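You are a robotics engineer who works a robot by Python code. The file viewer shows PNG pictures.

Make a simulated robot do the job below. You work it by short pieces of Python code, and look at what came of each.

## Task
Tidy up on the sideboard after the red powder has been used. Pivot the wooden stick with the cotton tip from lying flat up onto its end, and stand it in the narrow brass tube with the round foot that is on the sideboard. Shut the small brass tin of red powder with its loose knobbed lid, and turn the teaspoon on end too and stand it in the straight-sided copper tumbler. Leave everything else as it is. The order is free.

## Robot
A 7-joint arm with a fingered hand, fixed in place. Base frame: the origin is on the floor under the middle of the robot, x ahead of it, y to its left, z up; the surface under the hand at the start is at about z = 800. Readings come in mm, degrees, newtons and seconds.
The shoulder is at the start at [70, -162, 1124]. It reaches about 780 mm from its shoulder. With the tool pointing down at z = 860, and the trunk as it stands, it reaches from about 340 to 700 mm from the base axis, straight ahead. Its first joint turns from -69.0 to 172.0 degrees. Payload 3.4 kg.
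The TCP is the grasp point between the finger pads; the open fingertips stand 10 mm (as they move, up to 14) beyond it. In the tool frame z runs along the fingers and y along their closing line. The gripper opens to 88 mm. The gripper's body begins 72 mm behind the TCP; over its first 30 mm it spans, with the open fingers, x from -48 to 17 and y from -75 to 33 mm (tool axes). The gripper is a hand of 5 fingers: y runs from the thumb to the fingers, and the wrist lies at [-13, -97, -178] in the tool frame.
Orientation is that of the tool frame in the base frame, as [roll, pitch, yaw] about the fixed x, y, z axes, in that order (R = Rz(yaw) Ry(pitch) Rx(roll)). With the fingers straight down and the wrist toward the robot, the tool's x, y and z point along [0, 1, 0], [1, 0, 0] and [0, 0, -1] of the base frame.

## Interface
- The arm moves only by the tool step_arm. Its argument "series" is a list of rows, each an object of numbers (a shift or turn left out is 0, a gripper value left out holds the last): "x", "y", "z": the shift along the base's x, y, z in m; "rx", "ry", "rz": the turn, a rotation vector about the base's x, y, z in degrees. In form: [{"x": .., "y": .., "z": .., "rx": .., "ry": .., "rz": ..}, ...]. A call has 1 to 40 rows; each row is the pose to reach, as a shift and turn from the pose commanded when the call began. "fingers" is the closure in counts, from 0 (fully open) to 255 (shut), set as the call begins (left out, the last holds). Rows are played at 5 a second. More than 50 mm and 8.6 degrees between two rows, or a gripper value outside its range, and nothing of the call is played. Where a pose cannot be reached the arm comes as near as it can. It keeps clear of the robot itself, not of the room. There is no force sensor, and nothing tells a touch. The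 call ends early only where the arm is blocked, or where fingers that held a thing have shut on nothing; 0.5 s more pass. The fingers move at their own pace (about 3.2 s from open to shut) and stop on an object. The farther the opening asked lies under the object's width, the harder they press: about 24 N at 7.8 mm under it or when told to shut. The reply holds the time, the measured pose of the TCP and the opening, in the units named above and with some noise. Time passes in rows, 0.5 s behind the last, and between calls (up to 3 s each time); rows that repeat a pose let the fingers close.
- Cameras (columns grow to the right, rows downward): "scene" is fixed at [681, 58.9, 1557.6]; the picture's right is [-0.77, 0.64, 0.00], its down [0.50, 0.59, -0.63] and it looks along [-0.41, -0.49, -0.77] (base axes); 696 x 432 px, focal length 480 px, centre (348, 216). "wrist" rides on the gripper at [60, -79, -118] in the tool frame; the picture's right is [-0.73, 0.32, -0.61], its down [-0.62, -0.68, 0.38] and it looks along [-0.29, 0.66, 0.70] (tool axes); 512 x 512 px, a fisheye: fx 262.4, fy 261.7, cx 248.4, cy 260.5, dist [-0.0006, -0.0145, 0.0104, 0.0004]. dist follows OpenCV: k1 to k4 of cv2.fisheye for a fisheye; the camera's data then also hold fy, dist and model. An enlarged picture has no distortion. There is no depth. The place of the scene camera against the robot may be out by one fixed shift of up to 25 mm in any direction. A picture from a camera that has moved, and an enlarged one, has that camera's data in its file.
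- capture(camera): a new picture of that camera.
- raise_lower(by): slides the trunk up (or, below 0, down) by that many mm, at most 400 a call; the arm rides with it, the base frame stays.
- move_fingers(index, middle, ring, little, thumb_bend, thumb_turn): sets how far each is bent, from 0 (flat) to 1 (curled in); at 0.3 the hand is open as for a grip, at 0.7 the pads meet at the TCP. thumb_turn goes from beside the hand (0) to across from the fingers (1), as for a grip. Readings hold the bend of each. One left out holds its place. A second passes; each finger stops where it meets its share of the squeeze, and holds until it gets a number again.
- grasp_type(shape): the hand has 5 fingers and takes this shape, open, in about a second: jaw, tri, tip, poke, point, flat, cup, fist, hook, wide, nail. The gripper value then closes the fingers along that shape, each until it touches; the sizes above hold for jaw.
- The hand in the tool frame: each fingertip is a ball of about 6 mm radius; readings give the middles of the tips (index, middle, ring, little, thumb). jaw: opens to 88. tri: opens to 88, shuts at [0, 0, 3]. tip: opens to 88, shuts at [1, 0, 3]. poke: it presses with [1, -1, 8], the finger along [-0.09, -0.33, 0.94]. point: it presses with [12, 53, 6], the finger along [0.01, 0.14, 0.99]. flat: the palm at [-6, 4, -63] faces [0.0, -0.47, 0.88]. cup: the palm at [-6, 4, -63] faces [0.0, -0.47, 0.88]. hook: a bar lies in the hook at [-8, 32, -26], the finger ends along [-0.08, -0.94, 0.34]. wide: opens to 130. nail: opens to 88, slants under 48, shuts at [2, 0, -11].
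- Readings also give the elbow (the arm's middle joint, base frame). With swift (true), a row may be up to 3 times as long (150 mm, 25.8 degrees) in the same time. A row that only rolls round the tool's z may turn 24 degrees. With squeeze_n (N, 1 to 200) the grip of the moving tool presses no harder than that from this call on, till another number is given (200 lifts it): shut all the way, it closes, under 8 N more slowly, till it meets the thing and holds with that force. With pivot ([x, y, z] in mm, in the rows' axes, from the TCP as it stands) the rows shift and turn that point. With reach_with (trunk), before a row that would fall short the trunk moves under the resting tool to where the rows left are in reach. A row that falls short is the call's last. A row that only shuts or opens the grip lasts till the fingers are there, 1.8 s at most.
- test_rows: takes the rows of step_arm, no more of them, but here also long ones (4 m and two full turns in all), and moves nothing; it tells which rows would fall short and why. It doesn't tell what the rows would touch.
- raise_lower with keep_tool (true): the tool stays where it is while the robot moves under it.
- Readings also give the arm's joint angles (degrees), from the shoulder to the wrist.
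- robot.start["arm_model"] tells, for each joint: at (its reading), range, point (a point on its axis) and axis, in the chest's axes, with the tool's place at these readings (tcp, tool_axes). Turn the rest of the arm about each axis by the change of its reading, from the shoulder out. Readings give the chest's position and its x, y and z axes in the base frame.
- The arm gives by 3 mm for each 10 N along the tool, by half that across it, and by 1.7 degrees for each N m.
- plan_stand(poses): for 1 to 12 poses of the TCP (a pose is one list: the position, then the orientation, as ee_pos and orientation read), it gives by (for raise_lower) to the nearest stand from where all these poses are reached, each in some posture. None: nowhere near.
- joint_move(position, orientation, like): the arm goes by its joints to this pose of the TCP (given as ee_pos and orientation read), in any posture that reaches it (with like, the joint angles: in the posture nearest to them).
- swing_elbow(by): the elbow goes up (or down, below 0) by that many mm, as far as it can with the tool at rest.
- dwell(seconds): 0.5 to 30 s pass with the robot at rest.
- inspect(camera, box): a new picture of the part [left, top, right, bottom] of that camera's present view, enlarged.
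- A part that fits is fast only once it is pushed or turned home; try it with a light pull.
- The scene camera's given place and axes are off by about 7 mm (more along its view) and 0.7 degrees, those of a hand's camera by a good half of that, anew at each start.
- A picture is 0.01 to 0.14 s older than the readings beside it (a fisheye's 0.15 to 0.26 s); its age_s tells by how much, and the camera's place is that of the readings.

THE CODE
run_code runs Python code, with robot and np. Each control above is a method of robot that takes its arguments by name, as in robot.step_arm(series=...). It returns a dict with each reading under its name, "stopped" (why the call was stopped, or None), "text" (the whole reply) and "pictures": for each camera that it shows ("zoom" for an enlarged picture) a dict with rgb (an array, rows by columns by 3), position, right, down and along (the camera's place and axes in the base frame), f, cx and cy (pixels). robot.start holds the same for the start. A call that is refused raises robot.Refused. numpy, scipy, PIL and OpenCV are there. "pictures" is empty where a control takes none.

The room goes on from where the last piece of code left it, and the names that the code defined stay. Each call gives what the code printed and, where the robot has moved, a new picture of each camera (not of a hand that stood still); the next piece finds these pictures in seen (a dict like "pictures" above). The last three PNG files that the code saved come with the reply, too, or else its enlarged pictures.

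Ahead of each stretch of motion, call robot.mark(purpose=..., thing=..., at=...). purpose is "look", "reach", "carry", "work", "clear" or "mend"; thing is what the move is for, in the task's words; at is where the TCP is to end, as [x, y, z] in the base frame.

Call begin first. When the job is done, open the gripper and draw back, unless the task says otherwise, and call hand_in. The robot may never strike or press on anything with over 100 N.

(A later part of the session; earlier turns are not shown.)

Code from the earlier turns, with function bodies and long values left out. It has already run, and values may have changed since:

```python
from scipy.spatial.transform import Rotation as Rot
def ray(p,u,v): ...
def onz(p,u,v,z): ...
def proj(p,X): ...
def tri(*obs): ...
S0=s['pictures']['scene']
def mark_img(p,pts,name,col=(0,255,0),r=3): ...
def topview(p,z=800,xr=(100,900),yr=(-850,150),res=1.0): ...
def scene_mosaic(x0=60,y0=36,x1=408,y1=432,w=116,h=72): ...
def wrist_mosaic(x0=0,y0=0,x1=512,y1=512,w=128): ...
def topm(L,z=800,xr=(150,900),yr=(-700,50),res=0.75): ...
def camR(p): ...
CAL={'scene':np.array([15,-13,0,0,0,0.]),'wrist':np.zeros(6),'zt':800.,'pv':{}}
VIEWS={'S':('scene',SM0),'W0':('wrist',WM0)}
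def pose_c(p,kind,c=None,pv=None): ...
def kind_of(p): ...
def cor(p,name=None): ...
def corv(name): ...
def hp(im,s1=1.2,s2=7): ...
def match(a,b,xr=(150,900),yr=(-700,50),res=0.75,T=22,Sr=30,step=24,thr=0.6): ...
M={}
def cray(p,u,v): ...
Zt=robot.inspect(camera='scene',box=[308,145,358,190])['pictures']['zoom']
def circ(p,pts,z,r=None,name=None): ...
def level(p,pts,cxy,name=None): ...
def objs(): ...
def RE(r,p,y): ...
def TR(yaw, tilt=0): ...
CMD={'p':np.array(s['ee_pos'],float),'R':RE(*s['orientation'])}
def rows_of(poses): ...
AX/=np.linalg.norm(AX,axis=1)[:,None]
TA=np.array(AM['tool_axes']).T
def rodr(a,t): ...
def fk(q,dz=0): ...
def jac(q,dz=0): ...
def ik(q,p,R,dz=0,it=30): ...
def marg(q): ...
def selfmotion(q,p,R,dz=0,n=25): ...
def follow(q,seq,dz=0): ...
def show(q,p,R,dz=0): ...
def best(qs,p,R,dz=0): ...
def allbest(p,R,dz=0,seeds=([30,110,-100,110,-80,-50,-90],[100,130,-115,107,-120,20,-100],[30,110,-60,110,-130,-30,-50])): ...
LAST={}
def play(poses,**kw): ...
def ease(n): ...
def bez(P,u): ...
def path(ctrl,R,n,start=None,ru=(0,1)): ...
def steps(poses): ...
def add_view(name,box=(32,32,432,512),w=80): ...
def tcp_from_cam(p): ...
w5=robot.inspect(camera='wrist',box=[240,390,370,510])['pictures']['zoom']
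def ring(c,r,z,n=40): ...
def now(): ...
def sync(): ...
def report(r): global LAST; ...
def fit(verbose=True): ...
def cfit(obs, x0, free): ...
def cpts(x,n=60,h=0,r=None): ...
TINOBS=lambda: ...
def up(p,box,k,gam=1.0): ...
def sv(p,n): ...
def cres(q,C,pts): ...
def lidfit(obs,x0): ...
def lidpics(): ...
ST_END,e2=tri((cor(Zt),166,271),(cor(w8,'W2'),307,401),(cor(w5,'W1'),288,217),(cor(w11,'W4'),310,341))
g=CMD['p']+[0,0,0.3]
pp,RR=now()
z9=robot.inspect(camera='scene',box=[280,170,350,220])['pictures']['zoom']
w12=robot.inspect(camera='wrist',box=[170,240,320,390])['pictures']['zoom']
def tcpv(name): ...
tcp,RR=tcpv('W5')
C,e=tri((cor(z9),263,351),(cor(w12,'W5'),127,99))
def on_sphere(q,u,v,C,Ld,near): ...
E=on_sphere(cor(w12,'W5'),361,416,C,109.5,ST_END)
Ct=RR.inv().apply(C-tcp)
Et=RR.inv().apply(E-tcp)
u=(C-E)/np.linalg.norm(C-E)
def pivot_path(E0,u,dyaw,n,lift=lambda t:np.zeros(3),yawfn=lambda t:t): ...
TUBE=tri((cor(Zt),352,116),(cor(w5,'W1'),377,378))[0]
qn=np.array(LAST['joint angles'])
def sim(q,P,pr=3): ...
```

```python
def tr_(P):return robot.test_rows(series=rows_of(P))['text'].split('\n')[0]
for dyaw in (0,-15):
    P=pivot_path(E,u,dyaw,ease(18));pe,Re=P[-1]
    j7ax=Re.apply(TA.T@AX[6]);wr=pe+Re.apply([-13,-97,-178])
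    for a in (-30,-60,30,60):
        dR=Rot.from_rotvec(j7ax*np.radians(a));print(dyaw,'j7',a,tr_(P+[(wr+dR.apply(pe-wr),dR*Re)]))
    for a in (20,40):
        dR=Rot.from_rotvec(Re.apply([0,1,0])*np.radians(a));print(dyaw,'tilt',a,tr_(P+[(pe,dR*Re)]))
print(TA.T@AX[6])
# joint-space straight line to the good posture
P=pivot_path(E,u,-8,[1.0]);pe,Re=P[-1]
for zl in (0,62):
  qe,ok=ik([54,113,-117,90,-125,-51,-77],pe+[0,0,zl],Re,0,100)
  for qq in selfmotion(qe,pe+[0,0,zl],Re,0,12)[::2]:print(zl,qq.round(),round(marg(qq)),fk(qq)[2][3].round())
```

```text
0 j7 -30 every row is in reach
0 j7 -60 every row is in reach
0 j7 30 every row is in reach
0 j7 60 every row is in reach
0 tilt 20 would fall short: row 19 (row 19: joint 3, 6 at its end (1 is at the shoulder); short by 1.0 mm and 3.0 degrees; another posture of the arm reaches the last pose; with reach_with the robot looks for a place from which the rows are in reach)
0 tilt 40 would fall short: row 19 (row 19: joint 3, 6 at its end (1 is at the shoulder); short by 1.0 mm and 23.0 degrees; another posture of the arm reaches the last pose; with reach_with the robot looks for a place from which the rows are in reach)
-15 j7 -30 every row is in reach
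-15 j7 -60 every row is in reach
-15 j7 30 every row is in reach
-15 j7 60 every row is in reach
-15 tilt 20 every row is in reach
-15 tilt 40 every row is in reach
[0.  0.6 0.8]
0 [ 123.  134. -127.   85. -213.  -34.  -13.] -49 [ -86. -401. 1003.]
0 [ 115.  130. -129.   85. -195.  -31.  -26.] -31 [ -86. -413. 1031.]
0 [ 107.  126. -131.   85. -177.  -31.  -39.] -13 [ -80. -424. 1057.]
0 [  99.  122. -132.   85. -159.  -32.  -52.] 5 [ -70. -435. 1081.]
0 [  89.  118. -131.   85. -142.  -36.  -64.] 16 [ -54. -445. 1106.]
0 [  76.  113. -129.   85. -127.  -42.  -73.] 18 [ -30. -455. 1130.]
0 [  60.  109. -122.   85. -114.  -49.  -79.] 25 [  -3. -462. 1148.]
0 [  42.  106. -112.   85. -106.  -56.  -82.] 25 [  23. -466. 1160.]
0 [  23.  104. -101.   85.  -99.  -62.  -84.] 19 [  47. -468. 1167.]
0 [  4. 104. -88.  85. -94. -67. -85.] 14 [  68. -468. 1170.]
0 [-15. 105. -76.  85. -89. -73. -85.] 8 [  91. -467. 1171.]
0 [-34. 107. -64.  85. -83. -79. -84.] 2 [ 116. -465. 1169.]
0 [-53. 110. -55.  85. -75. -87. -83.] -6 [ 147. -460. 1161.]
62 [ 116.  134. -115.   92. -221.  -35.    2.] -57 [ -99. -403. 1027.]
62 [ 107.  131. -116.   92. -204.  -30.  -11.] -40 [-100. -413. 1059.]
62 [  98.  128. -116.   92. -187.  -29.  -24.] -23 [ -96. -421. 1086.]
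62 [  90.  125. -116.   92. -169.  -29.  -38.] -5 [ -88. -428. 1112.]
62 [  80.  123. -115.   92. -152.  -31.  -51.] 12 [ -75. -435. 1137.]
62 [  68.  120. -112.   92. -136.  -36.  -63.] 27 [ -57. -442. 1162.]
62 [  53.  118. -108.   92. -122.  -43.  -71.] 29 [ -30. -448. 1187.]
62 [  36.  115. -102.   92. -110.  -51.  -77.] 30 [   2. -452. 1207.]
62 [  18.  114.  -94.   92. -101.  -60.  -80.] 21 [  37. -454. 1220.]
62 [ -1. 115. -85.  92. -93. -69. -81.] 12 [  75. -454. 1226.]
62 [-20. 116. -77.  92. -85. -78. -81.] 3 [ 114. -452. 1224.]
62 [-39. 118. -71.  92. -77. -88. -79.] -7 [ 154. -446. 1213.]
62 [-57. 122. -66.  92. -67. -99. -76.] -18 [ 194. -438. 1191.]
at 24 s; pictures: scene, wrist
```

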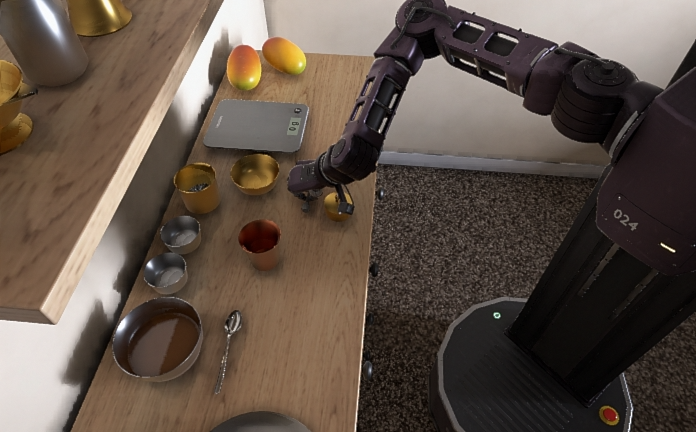

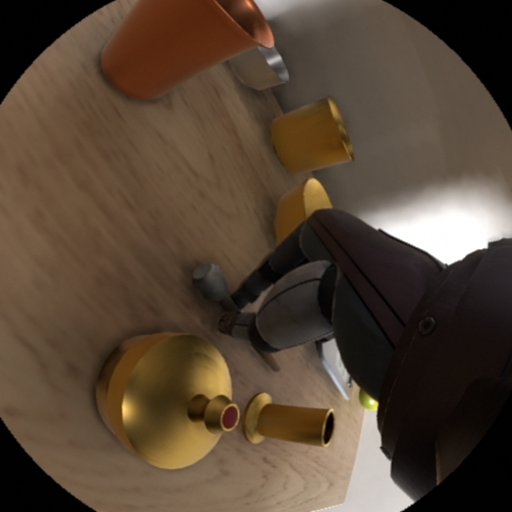

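```python
for A,B in ((-10,-12),(-15,-12),(-20,-12),(-15,-20),(-25,-12)):
    yf=lambda t:A*np.sin(np.pi*t)+B*t
    P=pivot_path(E,u,1,ease(18),yawfn=yf)
    print(A,B,tr_(P),steps(P));Q=sim(qn,P,pr=3)
```

```text
-10 -12 every row is in reach (np.float64(9.77409761650978), np.float64(7.358379151434836))
  max step [ 7.  4.  3.  4.  5. 13.  5.] min marg 8
     [  85.   90. -115.  112. -146.   73.  -99.] [  93. -470. 1109.]
     [  86.   94. -114.  111. -143.   68.  -98.] [  75. -471. 1112.]
     [  89.  102. -112.  111. -139.   57.  -94.] [  31. -469. 1113.]
     [  93.  114. -114.  111. -136.   38.  -89.] [ -31. -454. 1107.]
     [  91.  122. -118.  105. -125.    9.  -92.] [ -71. -437. 1109.]
     [  79.  118. -124.   95. -123.  -25.  -83.] [ -54. -445. 1132.]
     [  80.  116. -129.   89. -123.  -36.  -78.] [ -45. -449. 1125.]
-15 -12 every row is in reach (np.float64(9.793626523273364), np.float64(7.456791474855335))
  max step [ 4.  4.  3.  4.  3. 12.  3.] min marg 8
     [  85.   90. -115.  112. -146.   73.  -99.] [  93. -470. 1109.]
     [  86.   93. -114.  111. -143.   68.  -97.] [  78. -471. 1111.]
     [  89.  101. -112.  110. -139.   59.  -90.] [  37. -470. 1113.]
     [  94.  113. -114.  112. -140.   42.  -82.] [ -25. -456. 1106.]
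     [  96.  123. -119.  107. -136.   15.  -82.] [ -77. -433. 1095.]
     [  87.  121. -125.   96. -132.  -19.  -77.] [ -70. -438. 1114.]
     [  88.  119. -131.   89. -133.  -32.  -72.] [ -59. -443. 1110.]
-20 -12 every row is in reach (np.float64(9.93804935074549), np.float64(7.690470911277699))
  max step [ 2.  5.  2.  5.  2. 12.  4.] min marg 8
     [  85.   90. -115.  112. -146.   73.  -99.] [  93. -470. 1109.]
     [  86.   93. -114.  110. -143.   69.  -97.] [  81. -471. 1111.]
     [  89.  100. -112.  109. -138.   62.  -87.] [  44. -470. 1113.]
     [  94.  112. -114.  112. -143.   47.  -75.] [ -19. -458. 1106.]
     [  98.  124. -120.  109. -145.   19.  -73.] [ -79. -431. 1087.]
     [  93.  124. -126.   97. -141.  -15.  -70.] [ -80. -432. 1100.]
     [  93.  121. -131.   89. -141.  -29.  -66.] [ -69. -437. 1098.]
-15 -20 every row is in reach (np.float64(9.96615489688229), np.float64(7.690180082371455))
  max step [3. 5. 2. 3. 3. 9. 4.] min marg 8
     [  85.   90. -115.  112. -146.   73.  -99.] [  93. -470. 1109.]
     [  86.   93. -114.  111. -143.   69.  -97.] [  79. -471. 1111.]
     [  89.  100. -112.  110. -139.   61.  -89.] [  41. -470. 1113.]
     [  94.  112. -114.  112. -142.   46.  -76.] [ -20. -457. 1106.]
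     [ 101.  125. -121.  111. -147.   23.  -71.] [ -81. -428. 1078.]
     [ 102.  129. -127.  102. -144.   -3.  -70.] [-100. -415. 1069.]
     [ 103.  129. -131.   97. -144.  -15.  -68.] [ -98. -416. 1067.]
-25 -12 every row is in reach (np.float64(10.311289804940111), np.float64(8.065394978687324))
  max step [ 2.  5.  2.  5.  4. 12.  6.] min marg 8
     [  85.   90. -115.  112. -146.   73.  -99.] [  93. -470. 1109.]
     [  86.   92. -114.  110. -142.   70.  -96.] [  83. -471. 1111.]
     [  89.   98. -112.  108. -138.   64.  -84.] [  51. -471. 1113.]
     [  93.  110. -114.  112. -145.   51.  -68.] [ -12. -460. 1107.]
     [  99.  124. -121.  111. -152.   24.  -64.] [ -79. -430. 1084.]
     [  97.  125. -127.   98. -149.  -12.  -64.] [ -87. -426. 1088.]
     [  97.  123. -131.   89. -149.  -28.  -60.] [ -76. -433. 1087.]
at 24 s; pictures: scene, wrist
```

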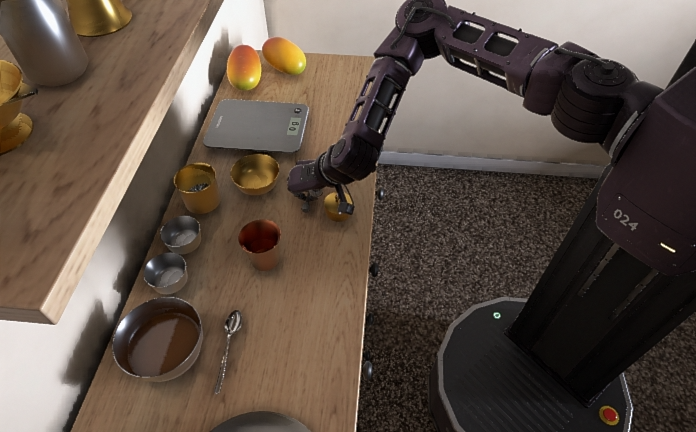

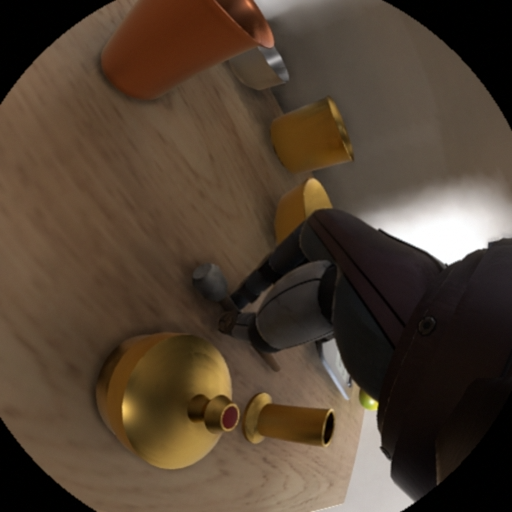

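```python
yf=lambda t:-13*np.sin(np.pi*t)-12*t
P=pivot_path(E,u,1,ease(20),yawfn=yf,lift=lambda t:np.array([0,0,2.0*min(1,t*10)*(1-t)]))
pe,Re=P[-1];d=TUBE+[0,0,12]-E
P+=path([pe+[0,0,d[2]],pe+[d[0]*.4,d[1]*.4,d[2]+18],pe+d],Re,10,start=P[-1])
print(tr_(P),steps(P))
robot.mark(purpose='carry',thing='wooden stick with the cotton tip',at=list(map(float,pe+d-[0,0,60])))
r=play(P)
pp,RR=now();print(pp,RR.as_euler('xyz',degrees=True))
z10=robot.inspect(camera='scene',box=[285,100,381,190])['pictures']['zoom']
w13=robot.inspect(camera='wrist',box=[170,240,350,420])['pictures']['zoom']
sv(up(z10,(0,0,696,432),1,.8),'a.png');sv(up(w13,(0,0,512,512),1,.7),'b.png')
```

```text
every row is in reach (np.float64(16.567638395194773), np.float64(6.664256279625501))
t 31.7; ee_pos [253.3, -531.0, 941.0]; orientation [177.3, -67.3, 34.4]; opening 0.1; bend [0.7, 0.97, 0.99, 1.0, 0.69, 1.0]; fingertips [[2.2, 2.7, 4.1], [-5.8, -3.2, -45.1], [-21.1, -5.0, -51.4], [-30.5, -6.3, -56.2], [0.4, -5.3, 1.7]]; joint angles [70.2, 129.0, -115.0, 105.0, -128.3, -30.2, -74.0]; elbow [-100.0, -419.1, 1173.3]; chest position [-0.8, -2.8, 1123.5]; 
  stopped None | cmd [ 254.79 -531.67  941.93] err [-1.49  0.67 -0.93] [ 0.07 -0.11  0.1 ]
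[ 254.37 -533.03  939.66] [177.58 -67.27  33.89]
at 32 s; pictures: scene, wrist, a.png, b.png
```

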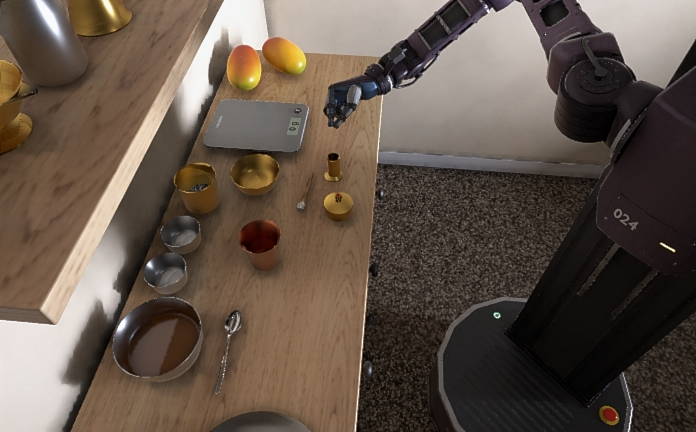

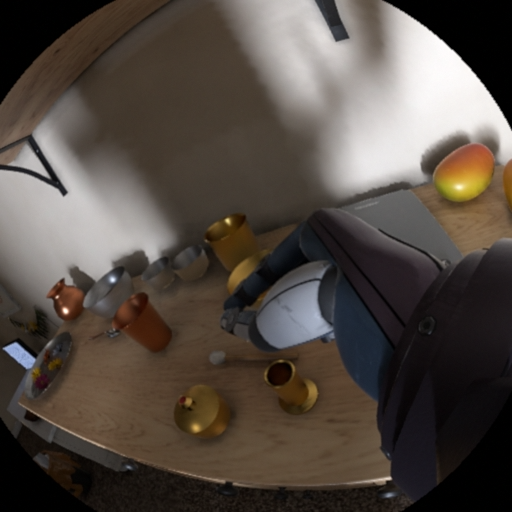

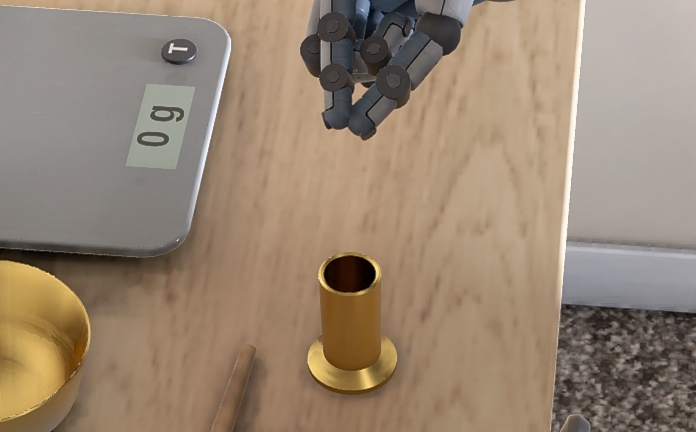

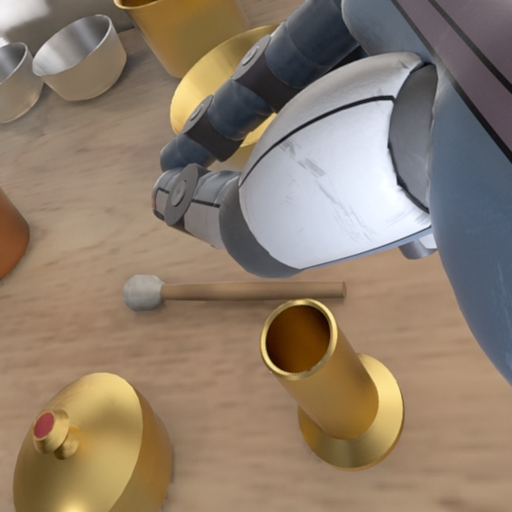

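```python
L=add_view('W6',box=(96,272,416,512))
for a in ('S','W3','W4'):M[(a,'W6')]=match(a,'W6',Sr=8,step=24)
fit();zt=CAL['zt']
z11=robot.inspect(camera='scene',box=[312,98,360,132])['pictures']['zoom']
z12=robot.inspect(camera='scene',box=[275,167,347,215])['pictures']['zoom']
w14=robot.inspect(camera='wrist',box=[200,310,325,425])['pictures']['zoom']
sv(up(z11,(0,0,696,432),1,.7),'a.png');sv(z12,'b.png');w14=up(w14,(0,0,512,512),2);sv(w14,'c.png')
```

```text
W6 [ 140.  -509.3 1038.9] [ 140.  -509.3 1038.9] [ 140.  -509.3 1038.9]
S W0 95 med 0.13
S W1 101 med 0.18
W0 W1 88 med 0.23
S W2 80 med 0.23
W1 W2 156 med 0.29
S W3 123 med 0.19
W1 W3 157 med 0.29
W2 W3 149 med 0.25
S W4 109 med 0.36
W3 W4 76 med 0.39
W2 W4 5 med 0.29
S W5 41 med 0.29
W3 W5 63 med 0.34
W4 W5 77 med 0.36
S W6 101 med 0.25
W3 W6 151 med 0.25
W4 W6 42 med 0.33
knob [ 417.18 -348.15  832.29] 0.23
cot [ 367.35 -482.64  807.95] 0.64
tube [ 258.9  -530.04  854.57] 0.09
{'scene': array([ 11.31, -19.19,  -6.86,  -0.59,  -0.21,  -0.45]), 'wrist': array([ 5.37, -0.99, -1.96,  0.11, -0.23, -0.04]), 'zt': np.float64(799.9158961346727), 'pv': {'W0': array([-0.11, -0.36, -0.52, -0.01,  0.08, -0.06]), 'W1': array([ 0.01, -0.9 , -1.43, -0.03,  0.01, -0.08]), 'W2': array([ 0.42,  0.55, -0.36, -0.02, -0.07, -0.01]), 'W3': array([ 0.93,  0.73, -0.06, -0.05,  0.  ,  0.04]), 'W4': array([-0.68, -0.54,  0.97,  0.06, -0.11,  0.19]), 'W5': array([-0.04,  0.45,  0.53, -0.02,  0.07, -0.06]), 'W6': array([-0.91,  0.35,  0.81,  0.05, -0.01,  0.07])}}
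at 32 s; pictures: a.png, b.png, c.png
```

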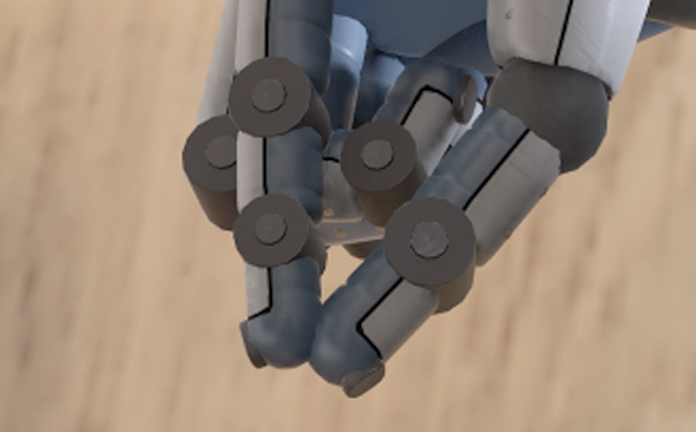

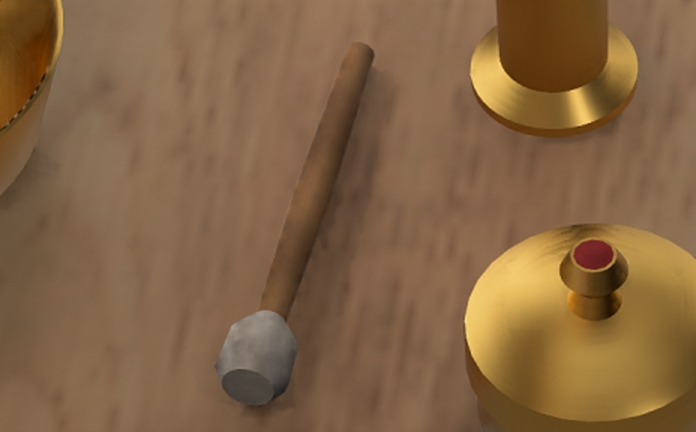

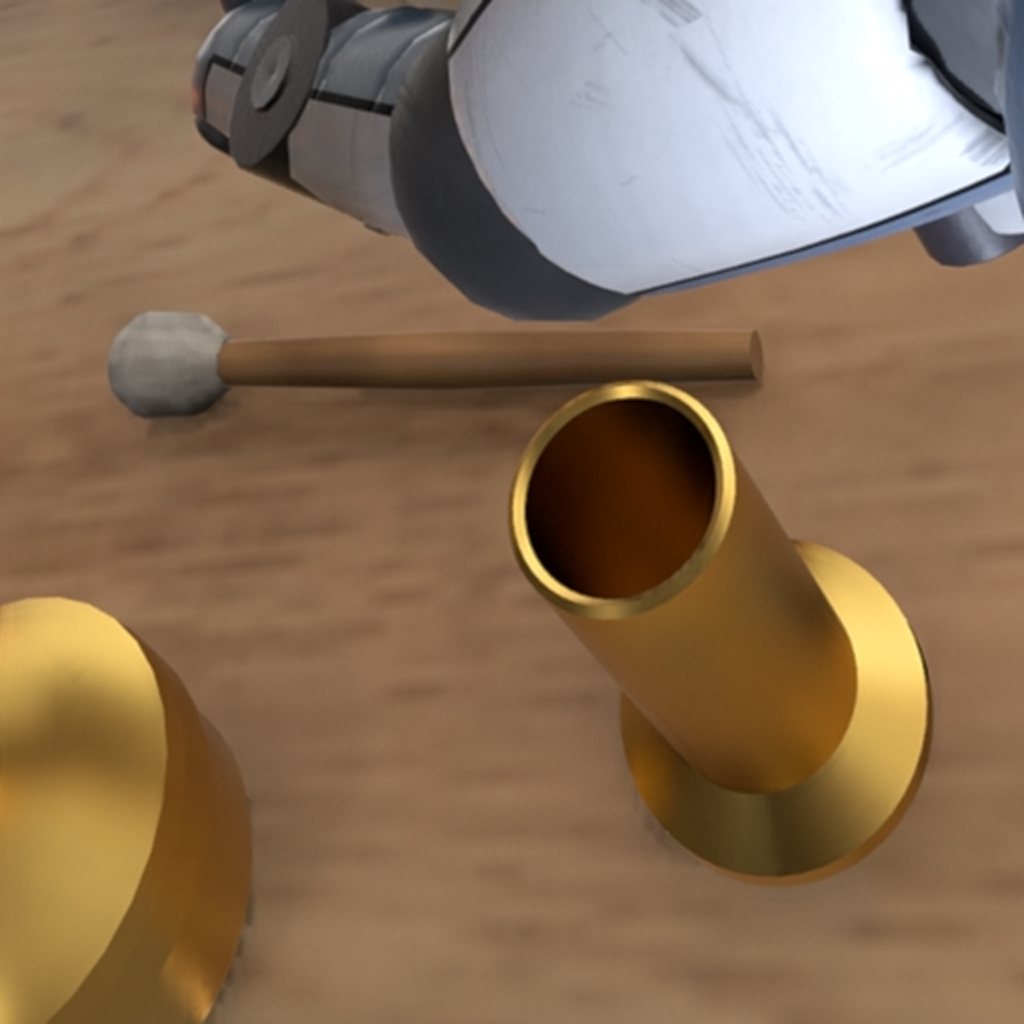

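```python
ST_COT,e1=tri((cor(z12),247,386),(cor(w14,'W6'),113,368))
ST_END,e2=tri((cor(z12),359,53),(cor(w14,'W6'),756,355))
sd_=(ST_COT-ST_END)/np.linalg.norm(ST_COT-ST_END);G=ST_END+74*sd_;syaw=np.degrees(np.arctan2(sd_[1],sd_[0]))
print(ST_COT,e1,ST_END,e2,G,syaw,np.linalg.norm(ST_COT-ST_END))
TUBE,e=tri((cor(Zt),352,116),(cor(w5,'W1'),377,378),(cor(w14,'W6'),622,499));print(TUBE,e)
qn=np.array(LAST['joint angles'])
P=path([[300,-525,905]],TR(28,42),12)
P2=path([[340,-510,870],[G[0],G[1],830]],TR(syaw,0),10,start=P[-1])
Q=sim(qn,P+P2);print(tr_(P+P2))
robot.mark(purpose='mend',thing='wooden stick with the cotton tip',at=[float(G[0]),float(G[1]),798])
r=robot.grasp_type(shape='nail');report(r)
r=play(P,fingers=203)
pp,RR=now();print(pp,RR.as_euler('xyz',degrees=True))
c=proj(cor(S0),pp)[0]
z13=robot.inspect(camera='scene',box=[int(c[0])-30,int(c[1])-32,int(c[0])+30,int(c[1])+8])['pictures']['zoom']
w15=robot.inspect(camera='wrist',box=[200,255,310,365])['pictures']['zoom']
sv(up(z13,(0,0,696,432),2,.7),'a.png');sv(up(w15,(0,0,512,512),1,.7),'b.png')
```

```text
[ 376.51 -490.61  810.33] [0.6663122056860015, 0.6663122056860323] [ 292.22 -562.86  803.27] [0.2191373125945182, 0.21913731259456315] [ 348.29 -514.8   807.97] 40.60095627665846 111.24026170915772
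[ 258.69 -530.12  854.33] [0.10675338939519868, 0.2402374773037577, 0.3321520827338736]
  max step [2. 4. 1. 1. 2. 6. 2.] min marg 18
     [  70.  129. -115.  105. -128.  -30.  -74.] [ -98. -418. 1171.]
     [  70.  129. -113.  106. -128.  -25.  -76.] [ -95. -419. 1173.]
     [  71.  128. -109.  110. -127.  -10.  -81.] [ -93. -422. 1169.]
     [  77.  126. -107.  113. -129.    6.  -83.] [ -89. -426. 1151.]
     [  80.  125. -107.  115. -131.   14.  -83.] [ -84. -429. 1143.]
     [  79.  120. -105.  115. -134.   23.  -84.] [ -60. -442. 1141.]
     [  75.  109. -101.  114. -138.   40.  -89.] [  -4. -462. 1138.]
     [  72.  101.  -99.  111. -139.   51.  -95.] [  39. -470. 1129.]
every row is in reach
t 32.6; ee_pos [253.2, -531.1, 941.1]; orientation [177.4, -67.2, 34.2]; opening 80.3; bend [0.32, 0.93, 0.95, 0.98, 0.34, 0.98]; fingertips [[0.1, 46.9, 2.9], [-6.5, -2.7, -39.5], [-20.8, -5.5, -46.5], [-30.9, -6.3, -54.6], [-0.5, -49.1, 2.6]]; joint angles [70.2, 129.1, -115.0, 105.0, -128.3, -30.2, -74.0]; elbow [-100.0, -419.1, 1173.3]; chest position [-0.9, -2.7, 1123.5]; 
  stopped None | cmd [ 254.79 -531.67  941.93] err [-1.59  0.57 -0.83] [ 0.04 -0.   -0.01]
t 35.5; ee_pos [300.7, -523.5, 903.5]; orientation [-179.5, -42.2, 27.7]; opening 18.2; bend [0.71, 0.93, 0.95, 0.96, 0.5, 1.0]; fingertips [[2.5, 15.1, -10.3], [-6.5, -2.7, -39.5], [-20.9, -6.6, -45.3], [-29.4, -6.5, -52.5], [2.3, -14.9, -10.3]]; joint angles [80.9, 125.4, -107.0, 115.3, -130.1, 15.4, -84.0]; elbow [-88.4, -429.4, 1139.0]; chest position [-0.6, -2.7, 1123.5]; 
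  stopped None | cmd [ 300. -525.  905.] err [ 0.7  1.5 -1.5] [ 0.42 -0.    0.04]
[ 301.16 -525.21  904.12] [-179.56  -42.05   27.64]
at 35 s; pictures: scene, wrist, a.png, b.png
```

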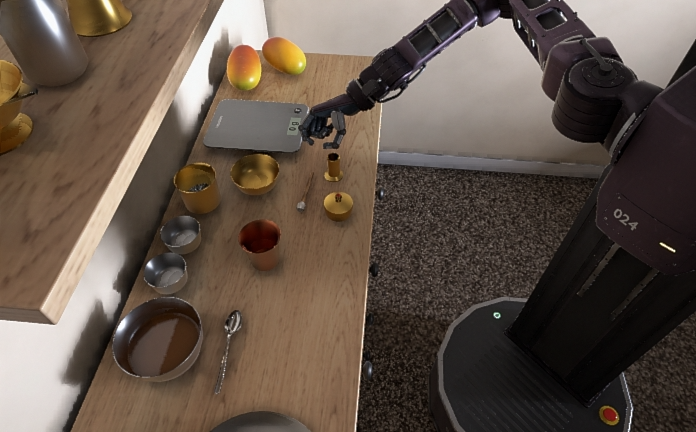

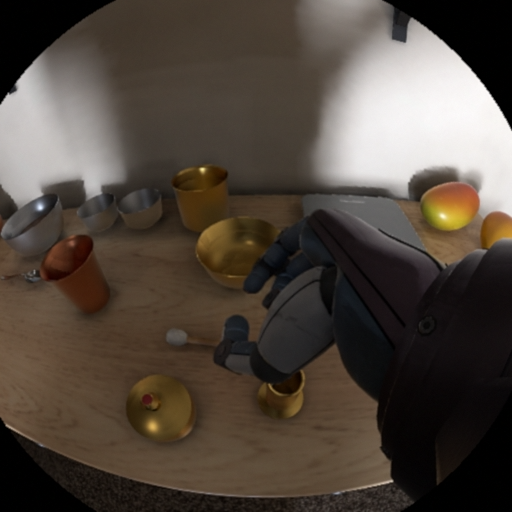

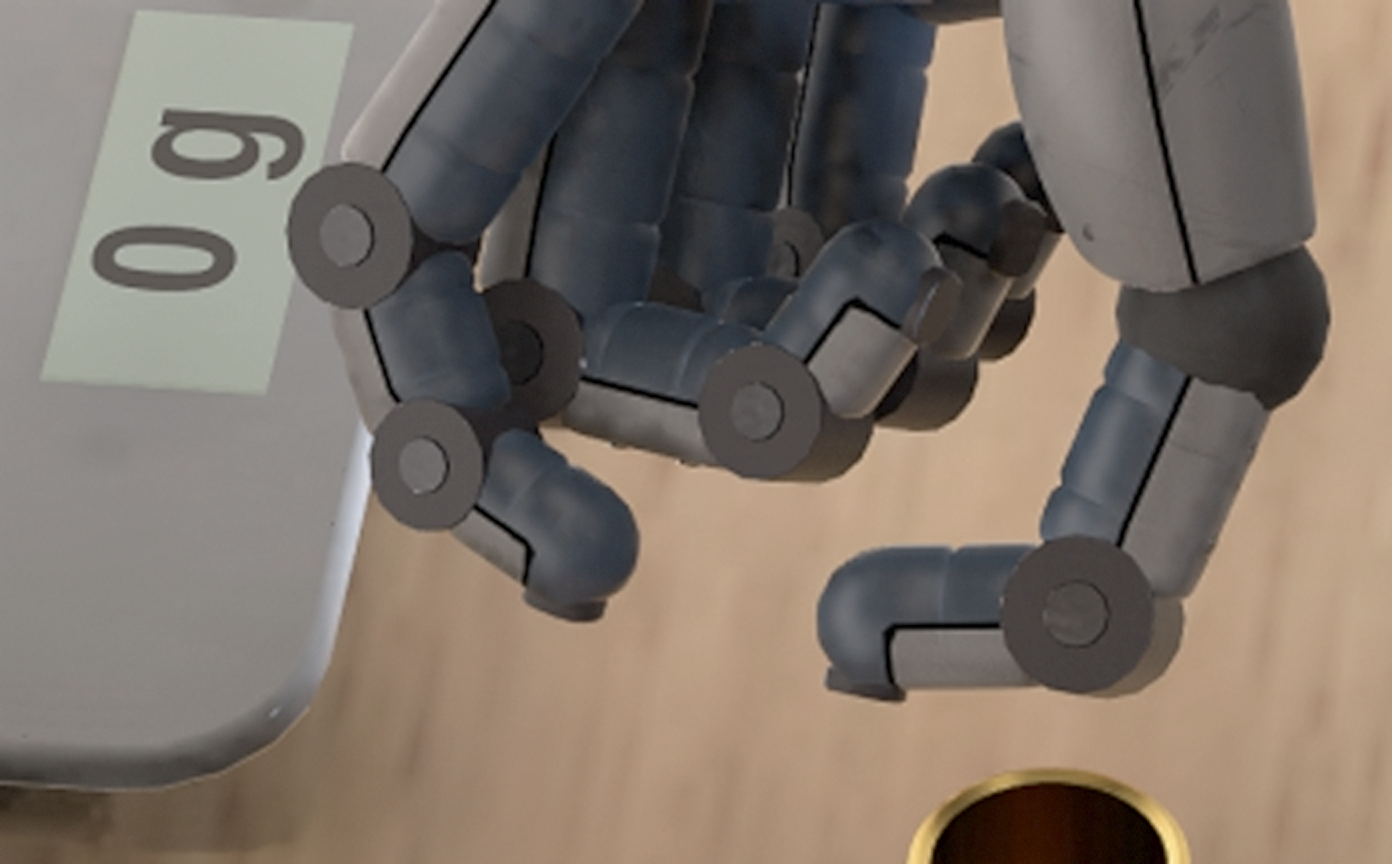

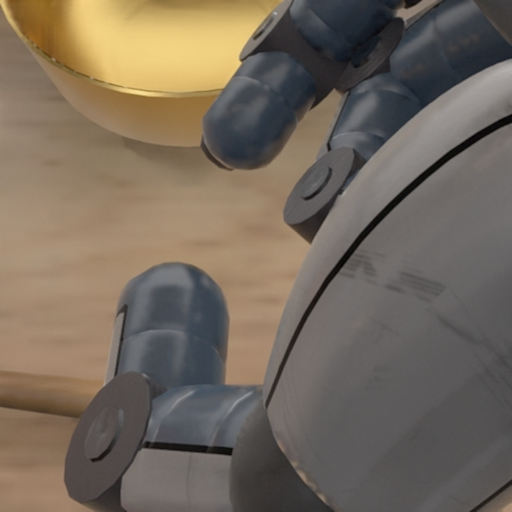

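```python
L=add_view('W7',box=(32,272,432,512))
for a in ('S','W3','W6'):M[(a,'W7')]=match(a,'W7',Sr=8,step=24)
fit(False);zt=CAL['zt']
tcp,RR=tcpv('W7')
def on_toolx(q,u,v,x,tcp,RR):
    o,d=ray(q,u,v);o=RR.inv().apply(o-tcp);d=RR.inv().apply(d);return o+d*(x-o[0])/d[0]
q=cor(up(z13,(0,0,696,432),2))
for n,uv,x in (('index ball',(580,545),2.4),('index inner',(638,552),2.4),('index nail edge',(603,612),0),('index nail low',(585,621),2.4),('thumb ball',(882,615),2.4),('thumb inner',(817,610),2.4),('thumb nail edge',(827,680),4.5),('thumb nail low',(890,701),2.4),('IP axle',(1076,613),9.5),('IP low',(1076,693),9.5),('IP out',(1152,625),9.5),('mid out',(1240,500),0),('MCP out',(1330,320),2.4),('mid DIP low',(760,478),0),('index PIP out',(287,230),9)):
    print(n,on_toolx(q,*uv,x,tcp,RR))
w16=robot.inspect(camera='wrist',box=[158,310,222,370])['pictures']['zoom'];sv(w16,'a.png')
q=cor(w14,'W6')
for u,v0,v1 in ((232,338,386),(300,337,387),(360,335,388),(420,333,388),(500,331,387),(600,330,384),(740,330,380)):
    a=onz(q,u,(v0+v1)/2,806);dist=np.linalg.norm(a-q['position']);r0=ray(q,u,v0)[1];r1=ray(q,u,v1)[1]
    print(round((a-ST_END)@sd_),round(np.linalg.norm(r0-r1)*dist,1))
```

```text
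W7 [ 234.7 -472.3 1031.7] [ 234.7 -472.3 1031.7] [ 234.7 -472.3 1031.7]
{'scene': array([ 11.02, -19.37,  -7.23,  -0.6 ,  -0.22,  -0.47]), 'wrist': array([ 5.49, -0.98, -2.1 ,  0.14, -0.25, -0.04]), 'zt': np.float64(800.171078240608), 'pv': {'W0': array([-0.15, -0.47, -0.65, -0.02,  0.08, -0.06]), 'W1': array([ 0.15, -0.87, -1.51, -0.04,  0.01, -0.08]), 'W2': array([ 0.57,  0.58, -0.4 , -0.03, -0.06, -0.  ]), 'W3': array([ 1.2 ,  0.79, -0.13, -0.06,  0.02,  0.05]), 'W4': array([-0.52, -0.49,  0.96,  0.06, -0.11,  0.19]), 'W5': array([ 0.11,  0.51,  0.55, -0.03,  0.08, -0.06]), 'W6': array([-0.32,  0.51,  0.88,  0.06,  0.03,  0.09]), 'W7': array([-1.35, -0.26,  0.22,  0.02, -0.1 , -0.02])}}
index ball [ 2.4  14.92 -9.91]
index inner [  2.4    9.39 -10.74]
index nail edge [ 0.   12.15 -4.55]
index nail low [ 2.4  12.72 -3.5 ]
thumb ball [  2.4  -14.46 -11.33]
thumb inner [  2.4   -8.41 -10.17]
thumb nail edge [  4.5  -11.67  -4.58]
thumb nail low [  2.4  -17.18  -4.19]
IP axle [  9.5  -34.32 -16.63]
IP low [  9.5  -36.16  -9.9 ]
IP out [  9.5  -41.38 -17.44]
mid out [  0.   -43.37 -29.56]
MCP out [  2.4  -47.97 -46.84]
mid DIP low [  0.     0.71 -19.92]
index PIP out [  9.    46.74 -30.13]
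91 7.5
77 7.6
66 8.0
55 8.1
41 8.1
24 7.6
2 6.8
at 35 s; pictures: a.png
```

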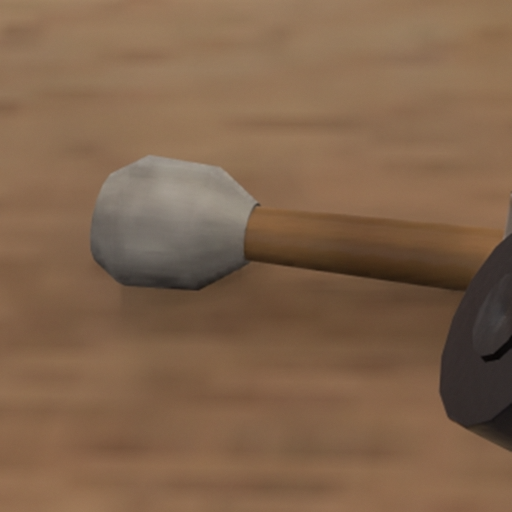

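```python
ST_END,e2=tri((cor(z12),359,53),(cor(w14,'W6'),756,355))
ST_COT=onz(cor(z12),247,386,zt+8.5)
NECK,e3=tri((cor(w16,'W7'),255,234),(cor(w14,'W6'),226,362));print(NECK,e3)
sd_=(ST_COT-ST_END)/np.linalg.norm(ST_COT-ST_END);G=ST_END+67*sd_;syaw=np.degrees(np.arctan2(sd_[1],sd_[0]))
xh=np.array([np.cos(np.radians(syaw)),np.sin(np.radians(syaw)),0]);yh=np.array([xh[1],-xh[0],0])
print(ST_END,ST_COT,G,syaw,tcp-CMD['p'])
g=G-2.4*xh;g[2]=800.0
P=path([[335,-518,895],g+[0,0,60],g+[0,0,25],g],TR(syaw,0),15,ru=(0,.7))
print(tr_(P),steps(P))
r=play(P)
def graspics(sb,wb=[190,255,320,385]):
    z=robot.inspect(camera='scene',box=sb)['pictures']['zoom'];w=robot.inspect(camera='wrist',box=wb)['pictures']['zoom']
    z=up(z,(100,0,600,432),2,.7);w=up(w,(0,0,512,512),2,.7);sv(z,'a.png');sv(w,'b.png');return z,w
L=add_view('W8',box=(32,32,432,512))
for a in ('S','W3','W7'):M[(a,'W8')]=match(a,'W8',Sr=8,step=24)
fit(False);zt=CAL['zt']
tcp,RR=tcpv('W8');print(tcp,RR.as_euler('xyz',degrees=True))
z14,w17=graspics([275,167,347,215])
```

```text
[ 359.9  -504.73  809.4 ] [0.0773826882652271, 0.07738268826524326]
[ 292.5  -562.61  803.51] [ 376.06 -492.47  808.67] [ 343.76 -519.58  806.68] 40.01034645502162 [ 0.02 -0.45 -0.56]
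every row is in reach (np.float64(12.53134481679946), np.float64(6.220596761620609))
t 39.4; ee_pos [344.2, -518.7, 800.4]; orientation [179.9, -0.1, 39.5]; opening 18.2; bend [0.71, 0.93, 0.95, 0.96, 0.5, 1.0]; fingertips [[2.5, 15.1, -10.3], [-6.5, -2.7, -39.5], [-20.9, -6.6, -45.3], [-29.4, -6.5, -52.5], [2.3, -14.9, -10.3]]; joint angles [66.2, 98.0, -100.2, 108.6, -144.5, 48.5, -87.9]; elbow [52.5, -470.5, 1125.4]; chest position [-0.6, -2.4, 1123.7]; 
  stopped None | cmd [ 341.92 -521.12  800.  ] err [2.28 2.42 0.4 ] [-0.01 -0.14 -0.51]
W8 [ 338.4 -421.1  916.8] [ 338.4 -421.1  916.8] [ 234.7 -472.3 1031.7]
{'scene': array([ 10.85, -19.41,  -7.57,  -0.59,  -0.22,  -0.46]), 'wrist': array([ 5.47, -1.02, -2.01,  0.13, -0.24, -0.04]), 'zt': np.float64(800.2118257095874), 'pv': {'W0': array([-0.23, -0.52, -0.72, -0.02,  0.08, -0.07]), 'W1': array([ 0.04, -0.8 , -1.49, -0.04,  0.01, -0.09]), 'W2': array([ 0.46,  0.66, -0.37, -0.03, -0.07, -0.01]), 'W3': array([ 1.1 ,  0.95, -0.11, -0.06,  0.01,  0.04]), 'W4': array([-0.62, -0.32,  1.  ,  0.06, -0.11,  0.19]), 'W5': array([ 0.01,  0.68,  0.6 , -0.03,  0.07, -0.06]), 'W6': array([-0.39,  0.74,  0.86,  0.06,  0.02,  0.08]), 'W7': array([-1.41, -0.09,  0.19,  0.03, -0.11, -0.03]), 'W8': array([ 0.84, -1.08, -0.02, -0.  ,  0.05,  0.05])}}
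[ 343.44 -520.85  799.56] [179.95  -0.15  39.59]
at 39 s; pictures: scene, wrist, a.png, b.png
```

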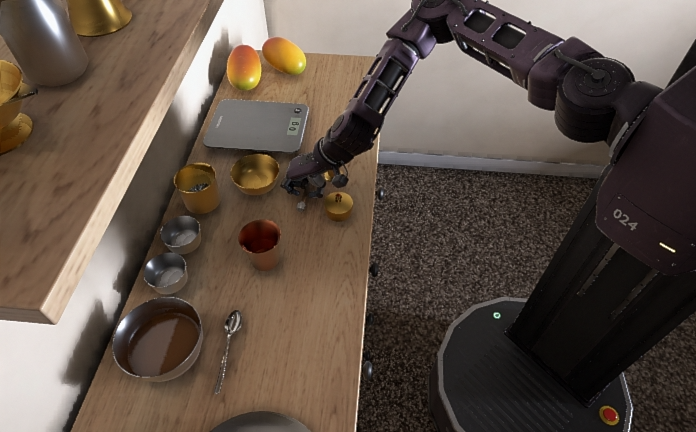

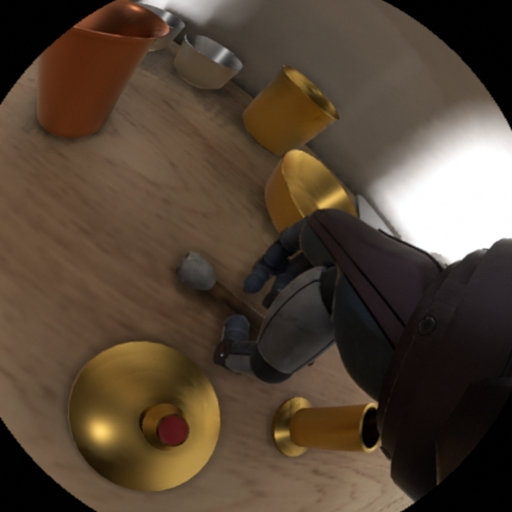

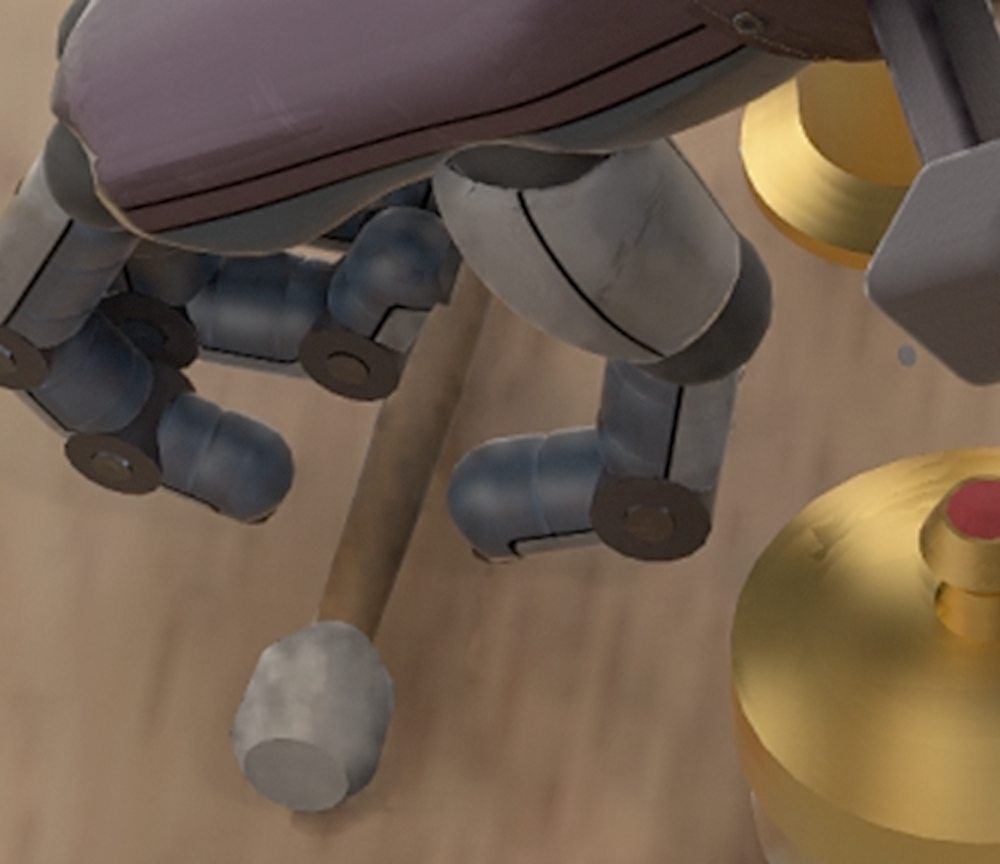

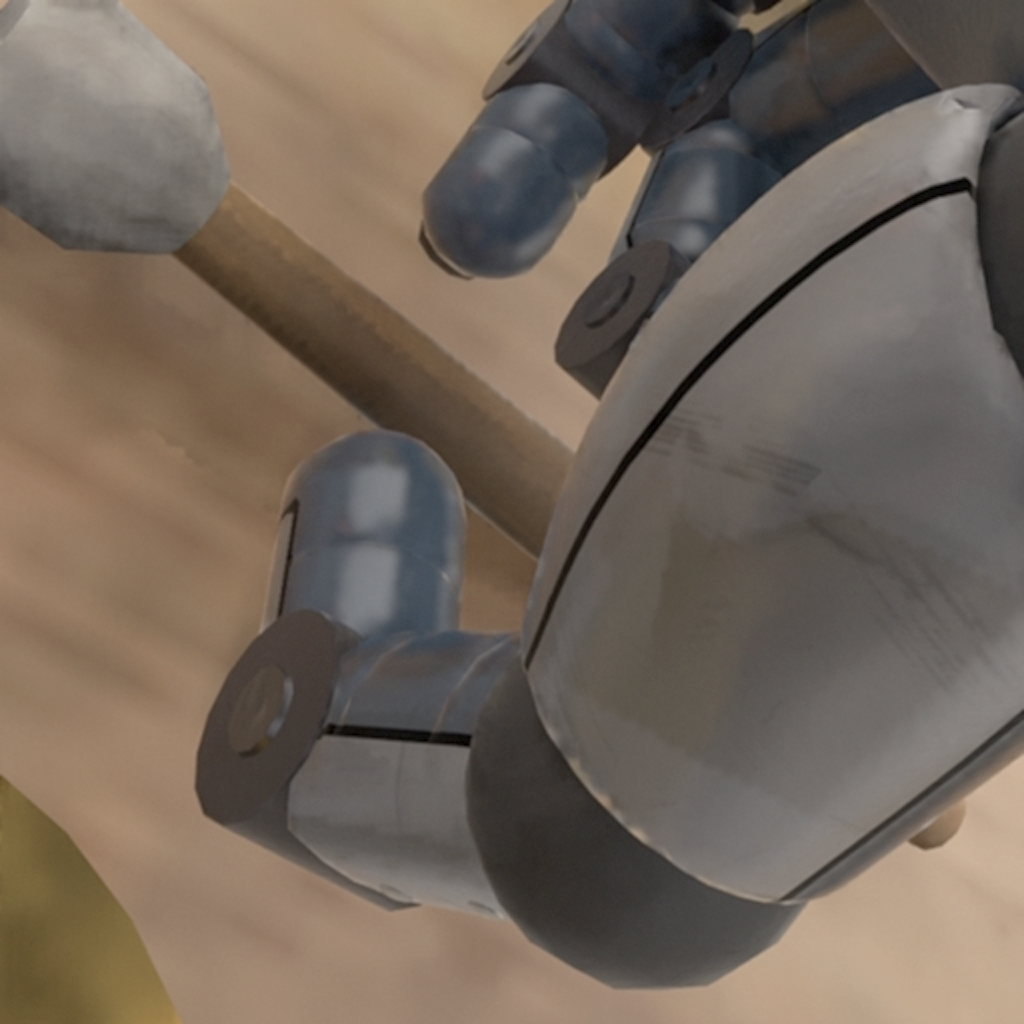

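```python
def line2(qa,a0,a1,qb,b0,b1):
    # 3D points of the line seen at a0,a1 in picture a and through b0,b1 in picture b
    ob,d0=ray(qb,*b0);n=np.cross(d0,ray(qb,*b1)[1]);out=[]
    for a in (a0,a1):
        o,d=ray(qa,*a);out.append(o+d*((ob-o)@n)/(d@n))
    return out
qs,qw=cor(z14),cor(w17,'W8')
tl=lambda X:RR.inv().apply(X-tcp)
A,B=line2(qs,(349,610),(437,360),qw,(203,217),(540,490));print(A,B,tl(A),tl(B))
a,b=tl(A),tl(B);print('axis at x=2.4',a+(b-a)*(2.4-a[0])/(b[0]-a[0]))
for n,a,b in (('index',(245,470),(493,207)),('thumb',(501,497),(375,522))):
    X,e=tri((qs,*a),(qw,*b));print(n,X,tl(X),e)
```

```text
[ 356.6  -508.64  807.31] [ 325.87 -533.48  806.69] [17.94 -1.01 -7.7 ] [-21.56  -1.46  -7.18]
axis at x=2.4 [ 2.4  -1.19 -7.5 ]
index [ 354.9  -530.67  810.93] [  2.61  14.88 -11.35] [0.12925666550336032, 0.1292566655033058]
thumb [ 334.89 -508.6   810.93] [  1.25 -14.88 -11.38] [0.05646805054020959, 0.056468050540210875]
at 39 s; pictures: none, as the robot has not moved
```

```python
g=CMD['p']+[0,0,-1.5]-1.1*yh
r=play([(g,CMD['R'])]*3,fingers=255,squeeze_n=5)
print(now()[0])
z15,w18=graspics([275,167,347,215])
```

```text
t 40.5; ee_pos [341.7, -518.5, 797.8]; orientation [179.9, -0.1, 39.5]; opening 5.0; bend [0.75, 0.94, 0.96, 0.96, 0.5, 1.0]; fingertips [[3.6, 5.7, -10.9], [-6.7, -2.2, -41.3], [-21.5, -6.2, -47.2], [-29.4, -6.5, -52.5], [2.2, -11.0, -13.1]]; joint angles [66.0, 98.1, -100.5, 108.8, -144.9, 48.3, -87.4]; elbow [49.0, -470.4, 1125.2]; chest position [-0.6, -2.4, 1123.7]; 
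  stopped None | cmd [ 341.21 -520.28  798.5 ] err [ 0.49  1.78 -0.7 ] [-0.01 -0.14 -0.51]
[ 340.72 -520.53  798.25]
at 41 s; pictures: scene, wrist, a.png, b.png
```

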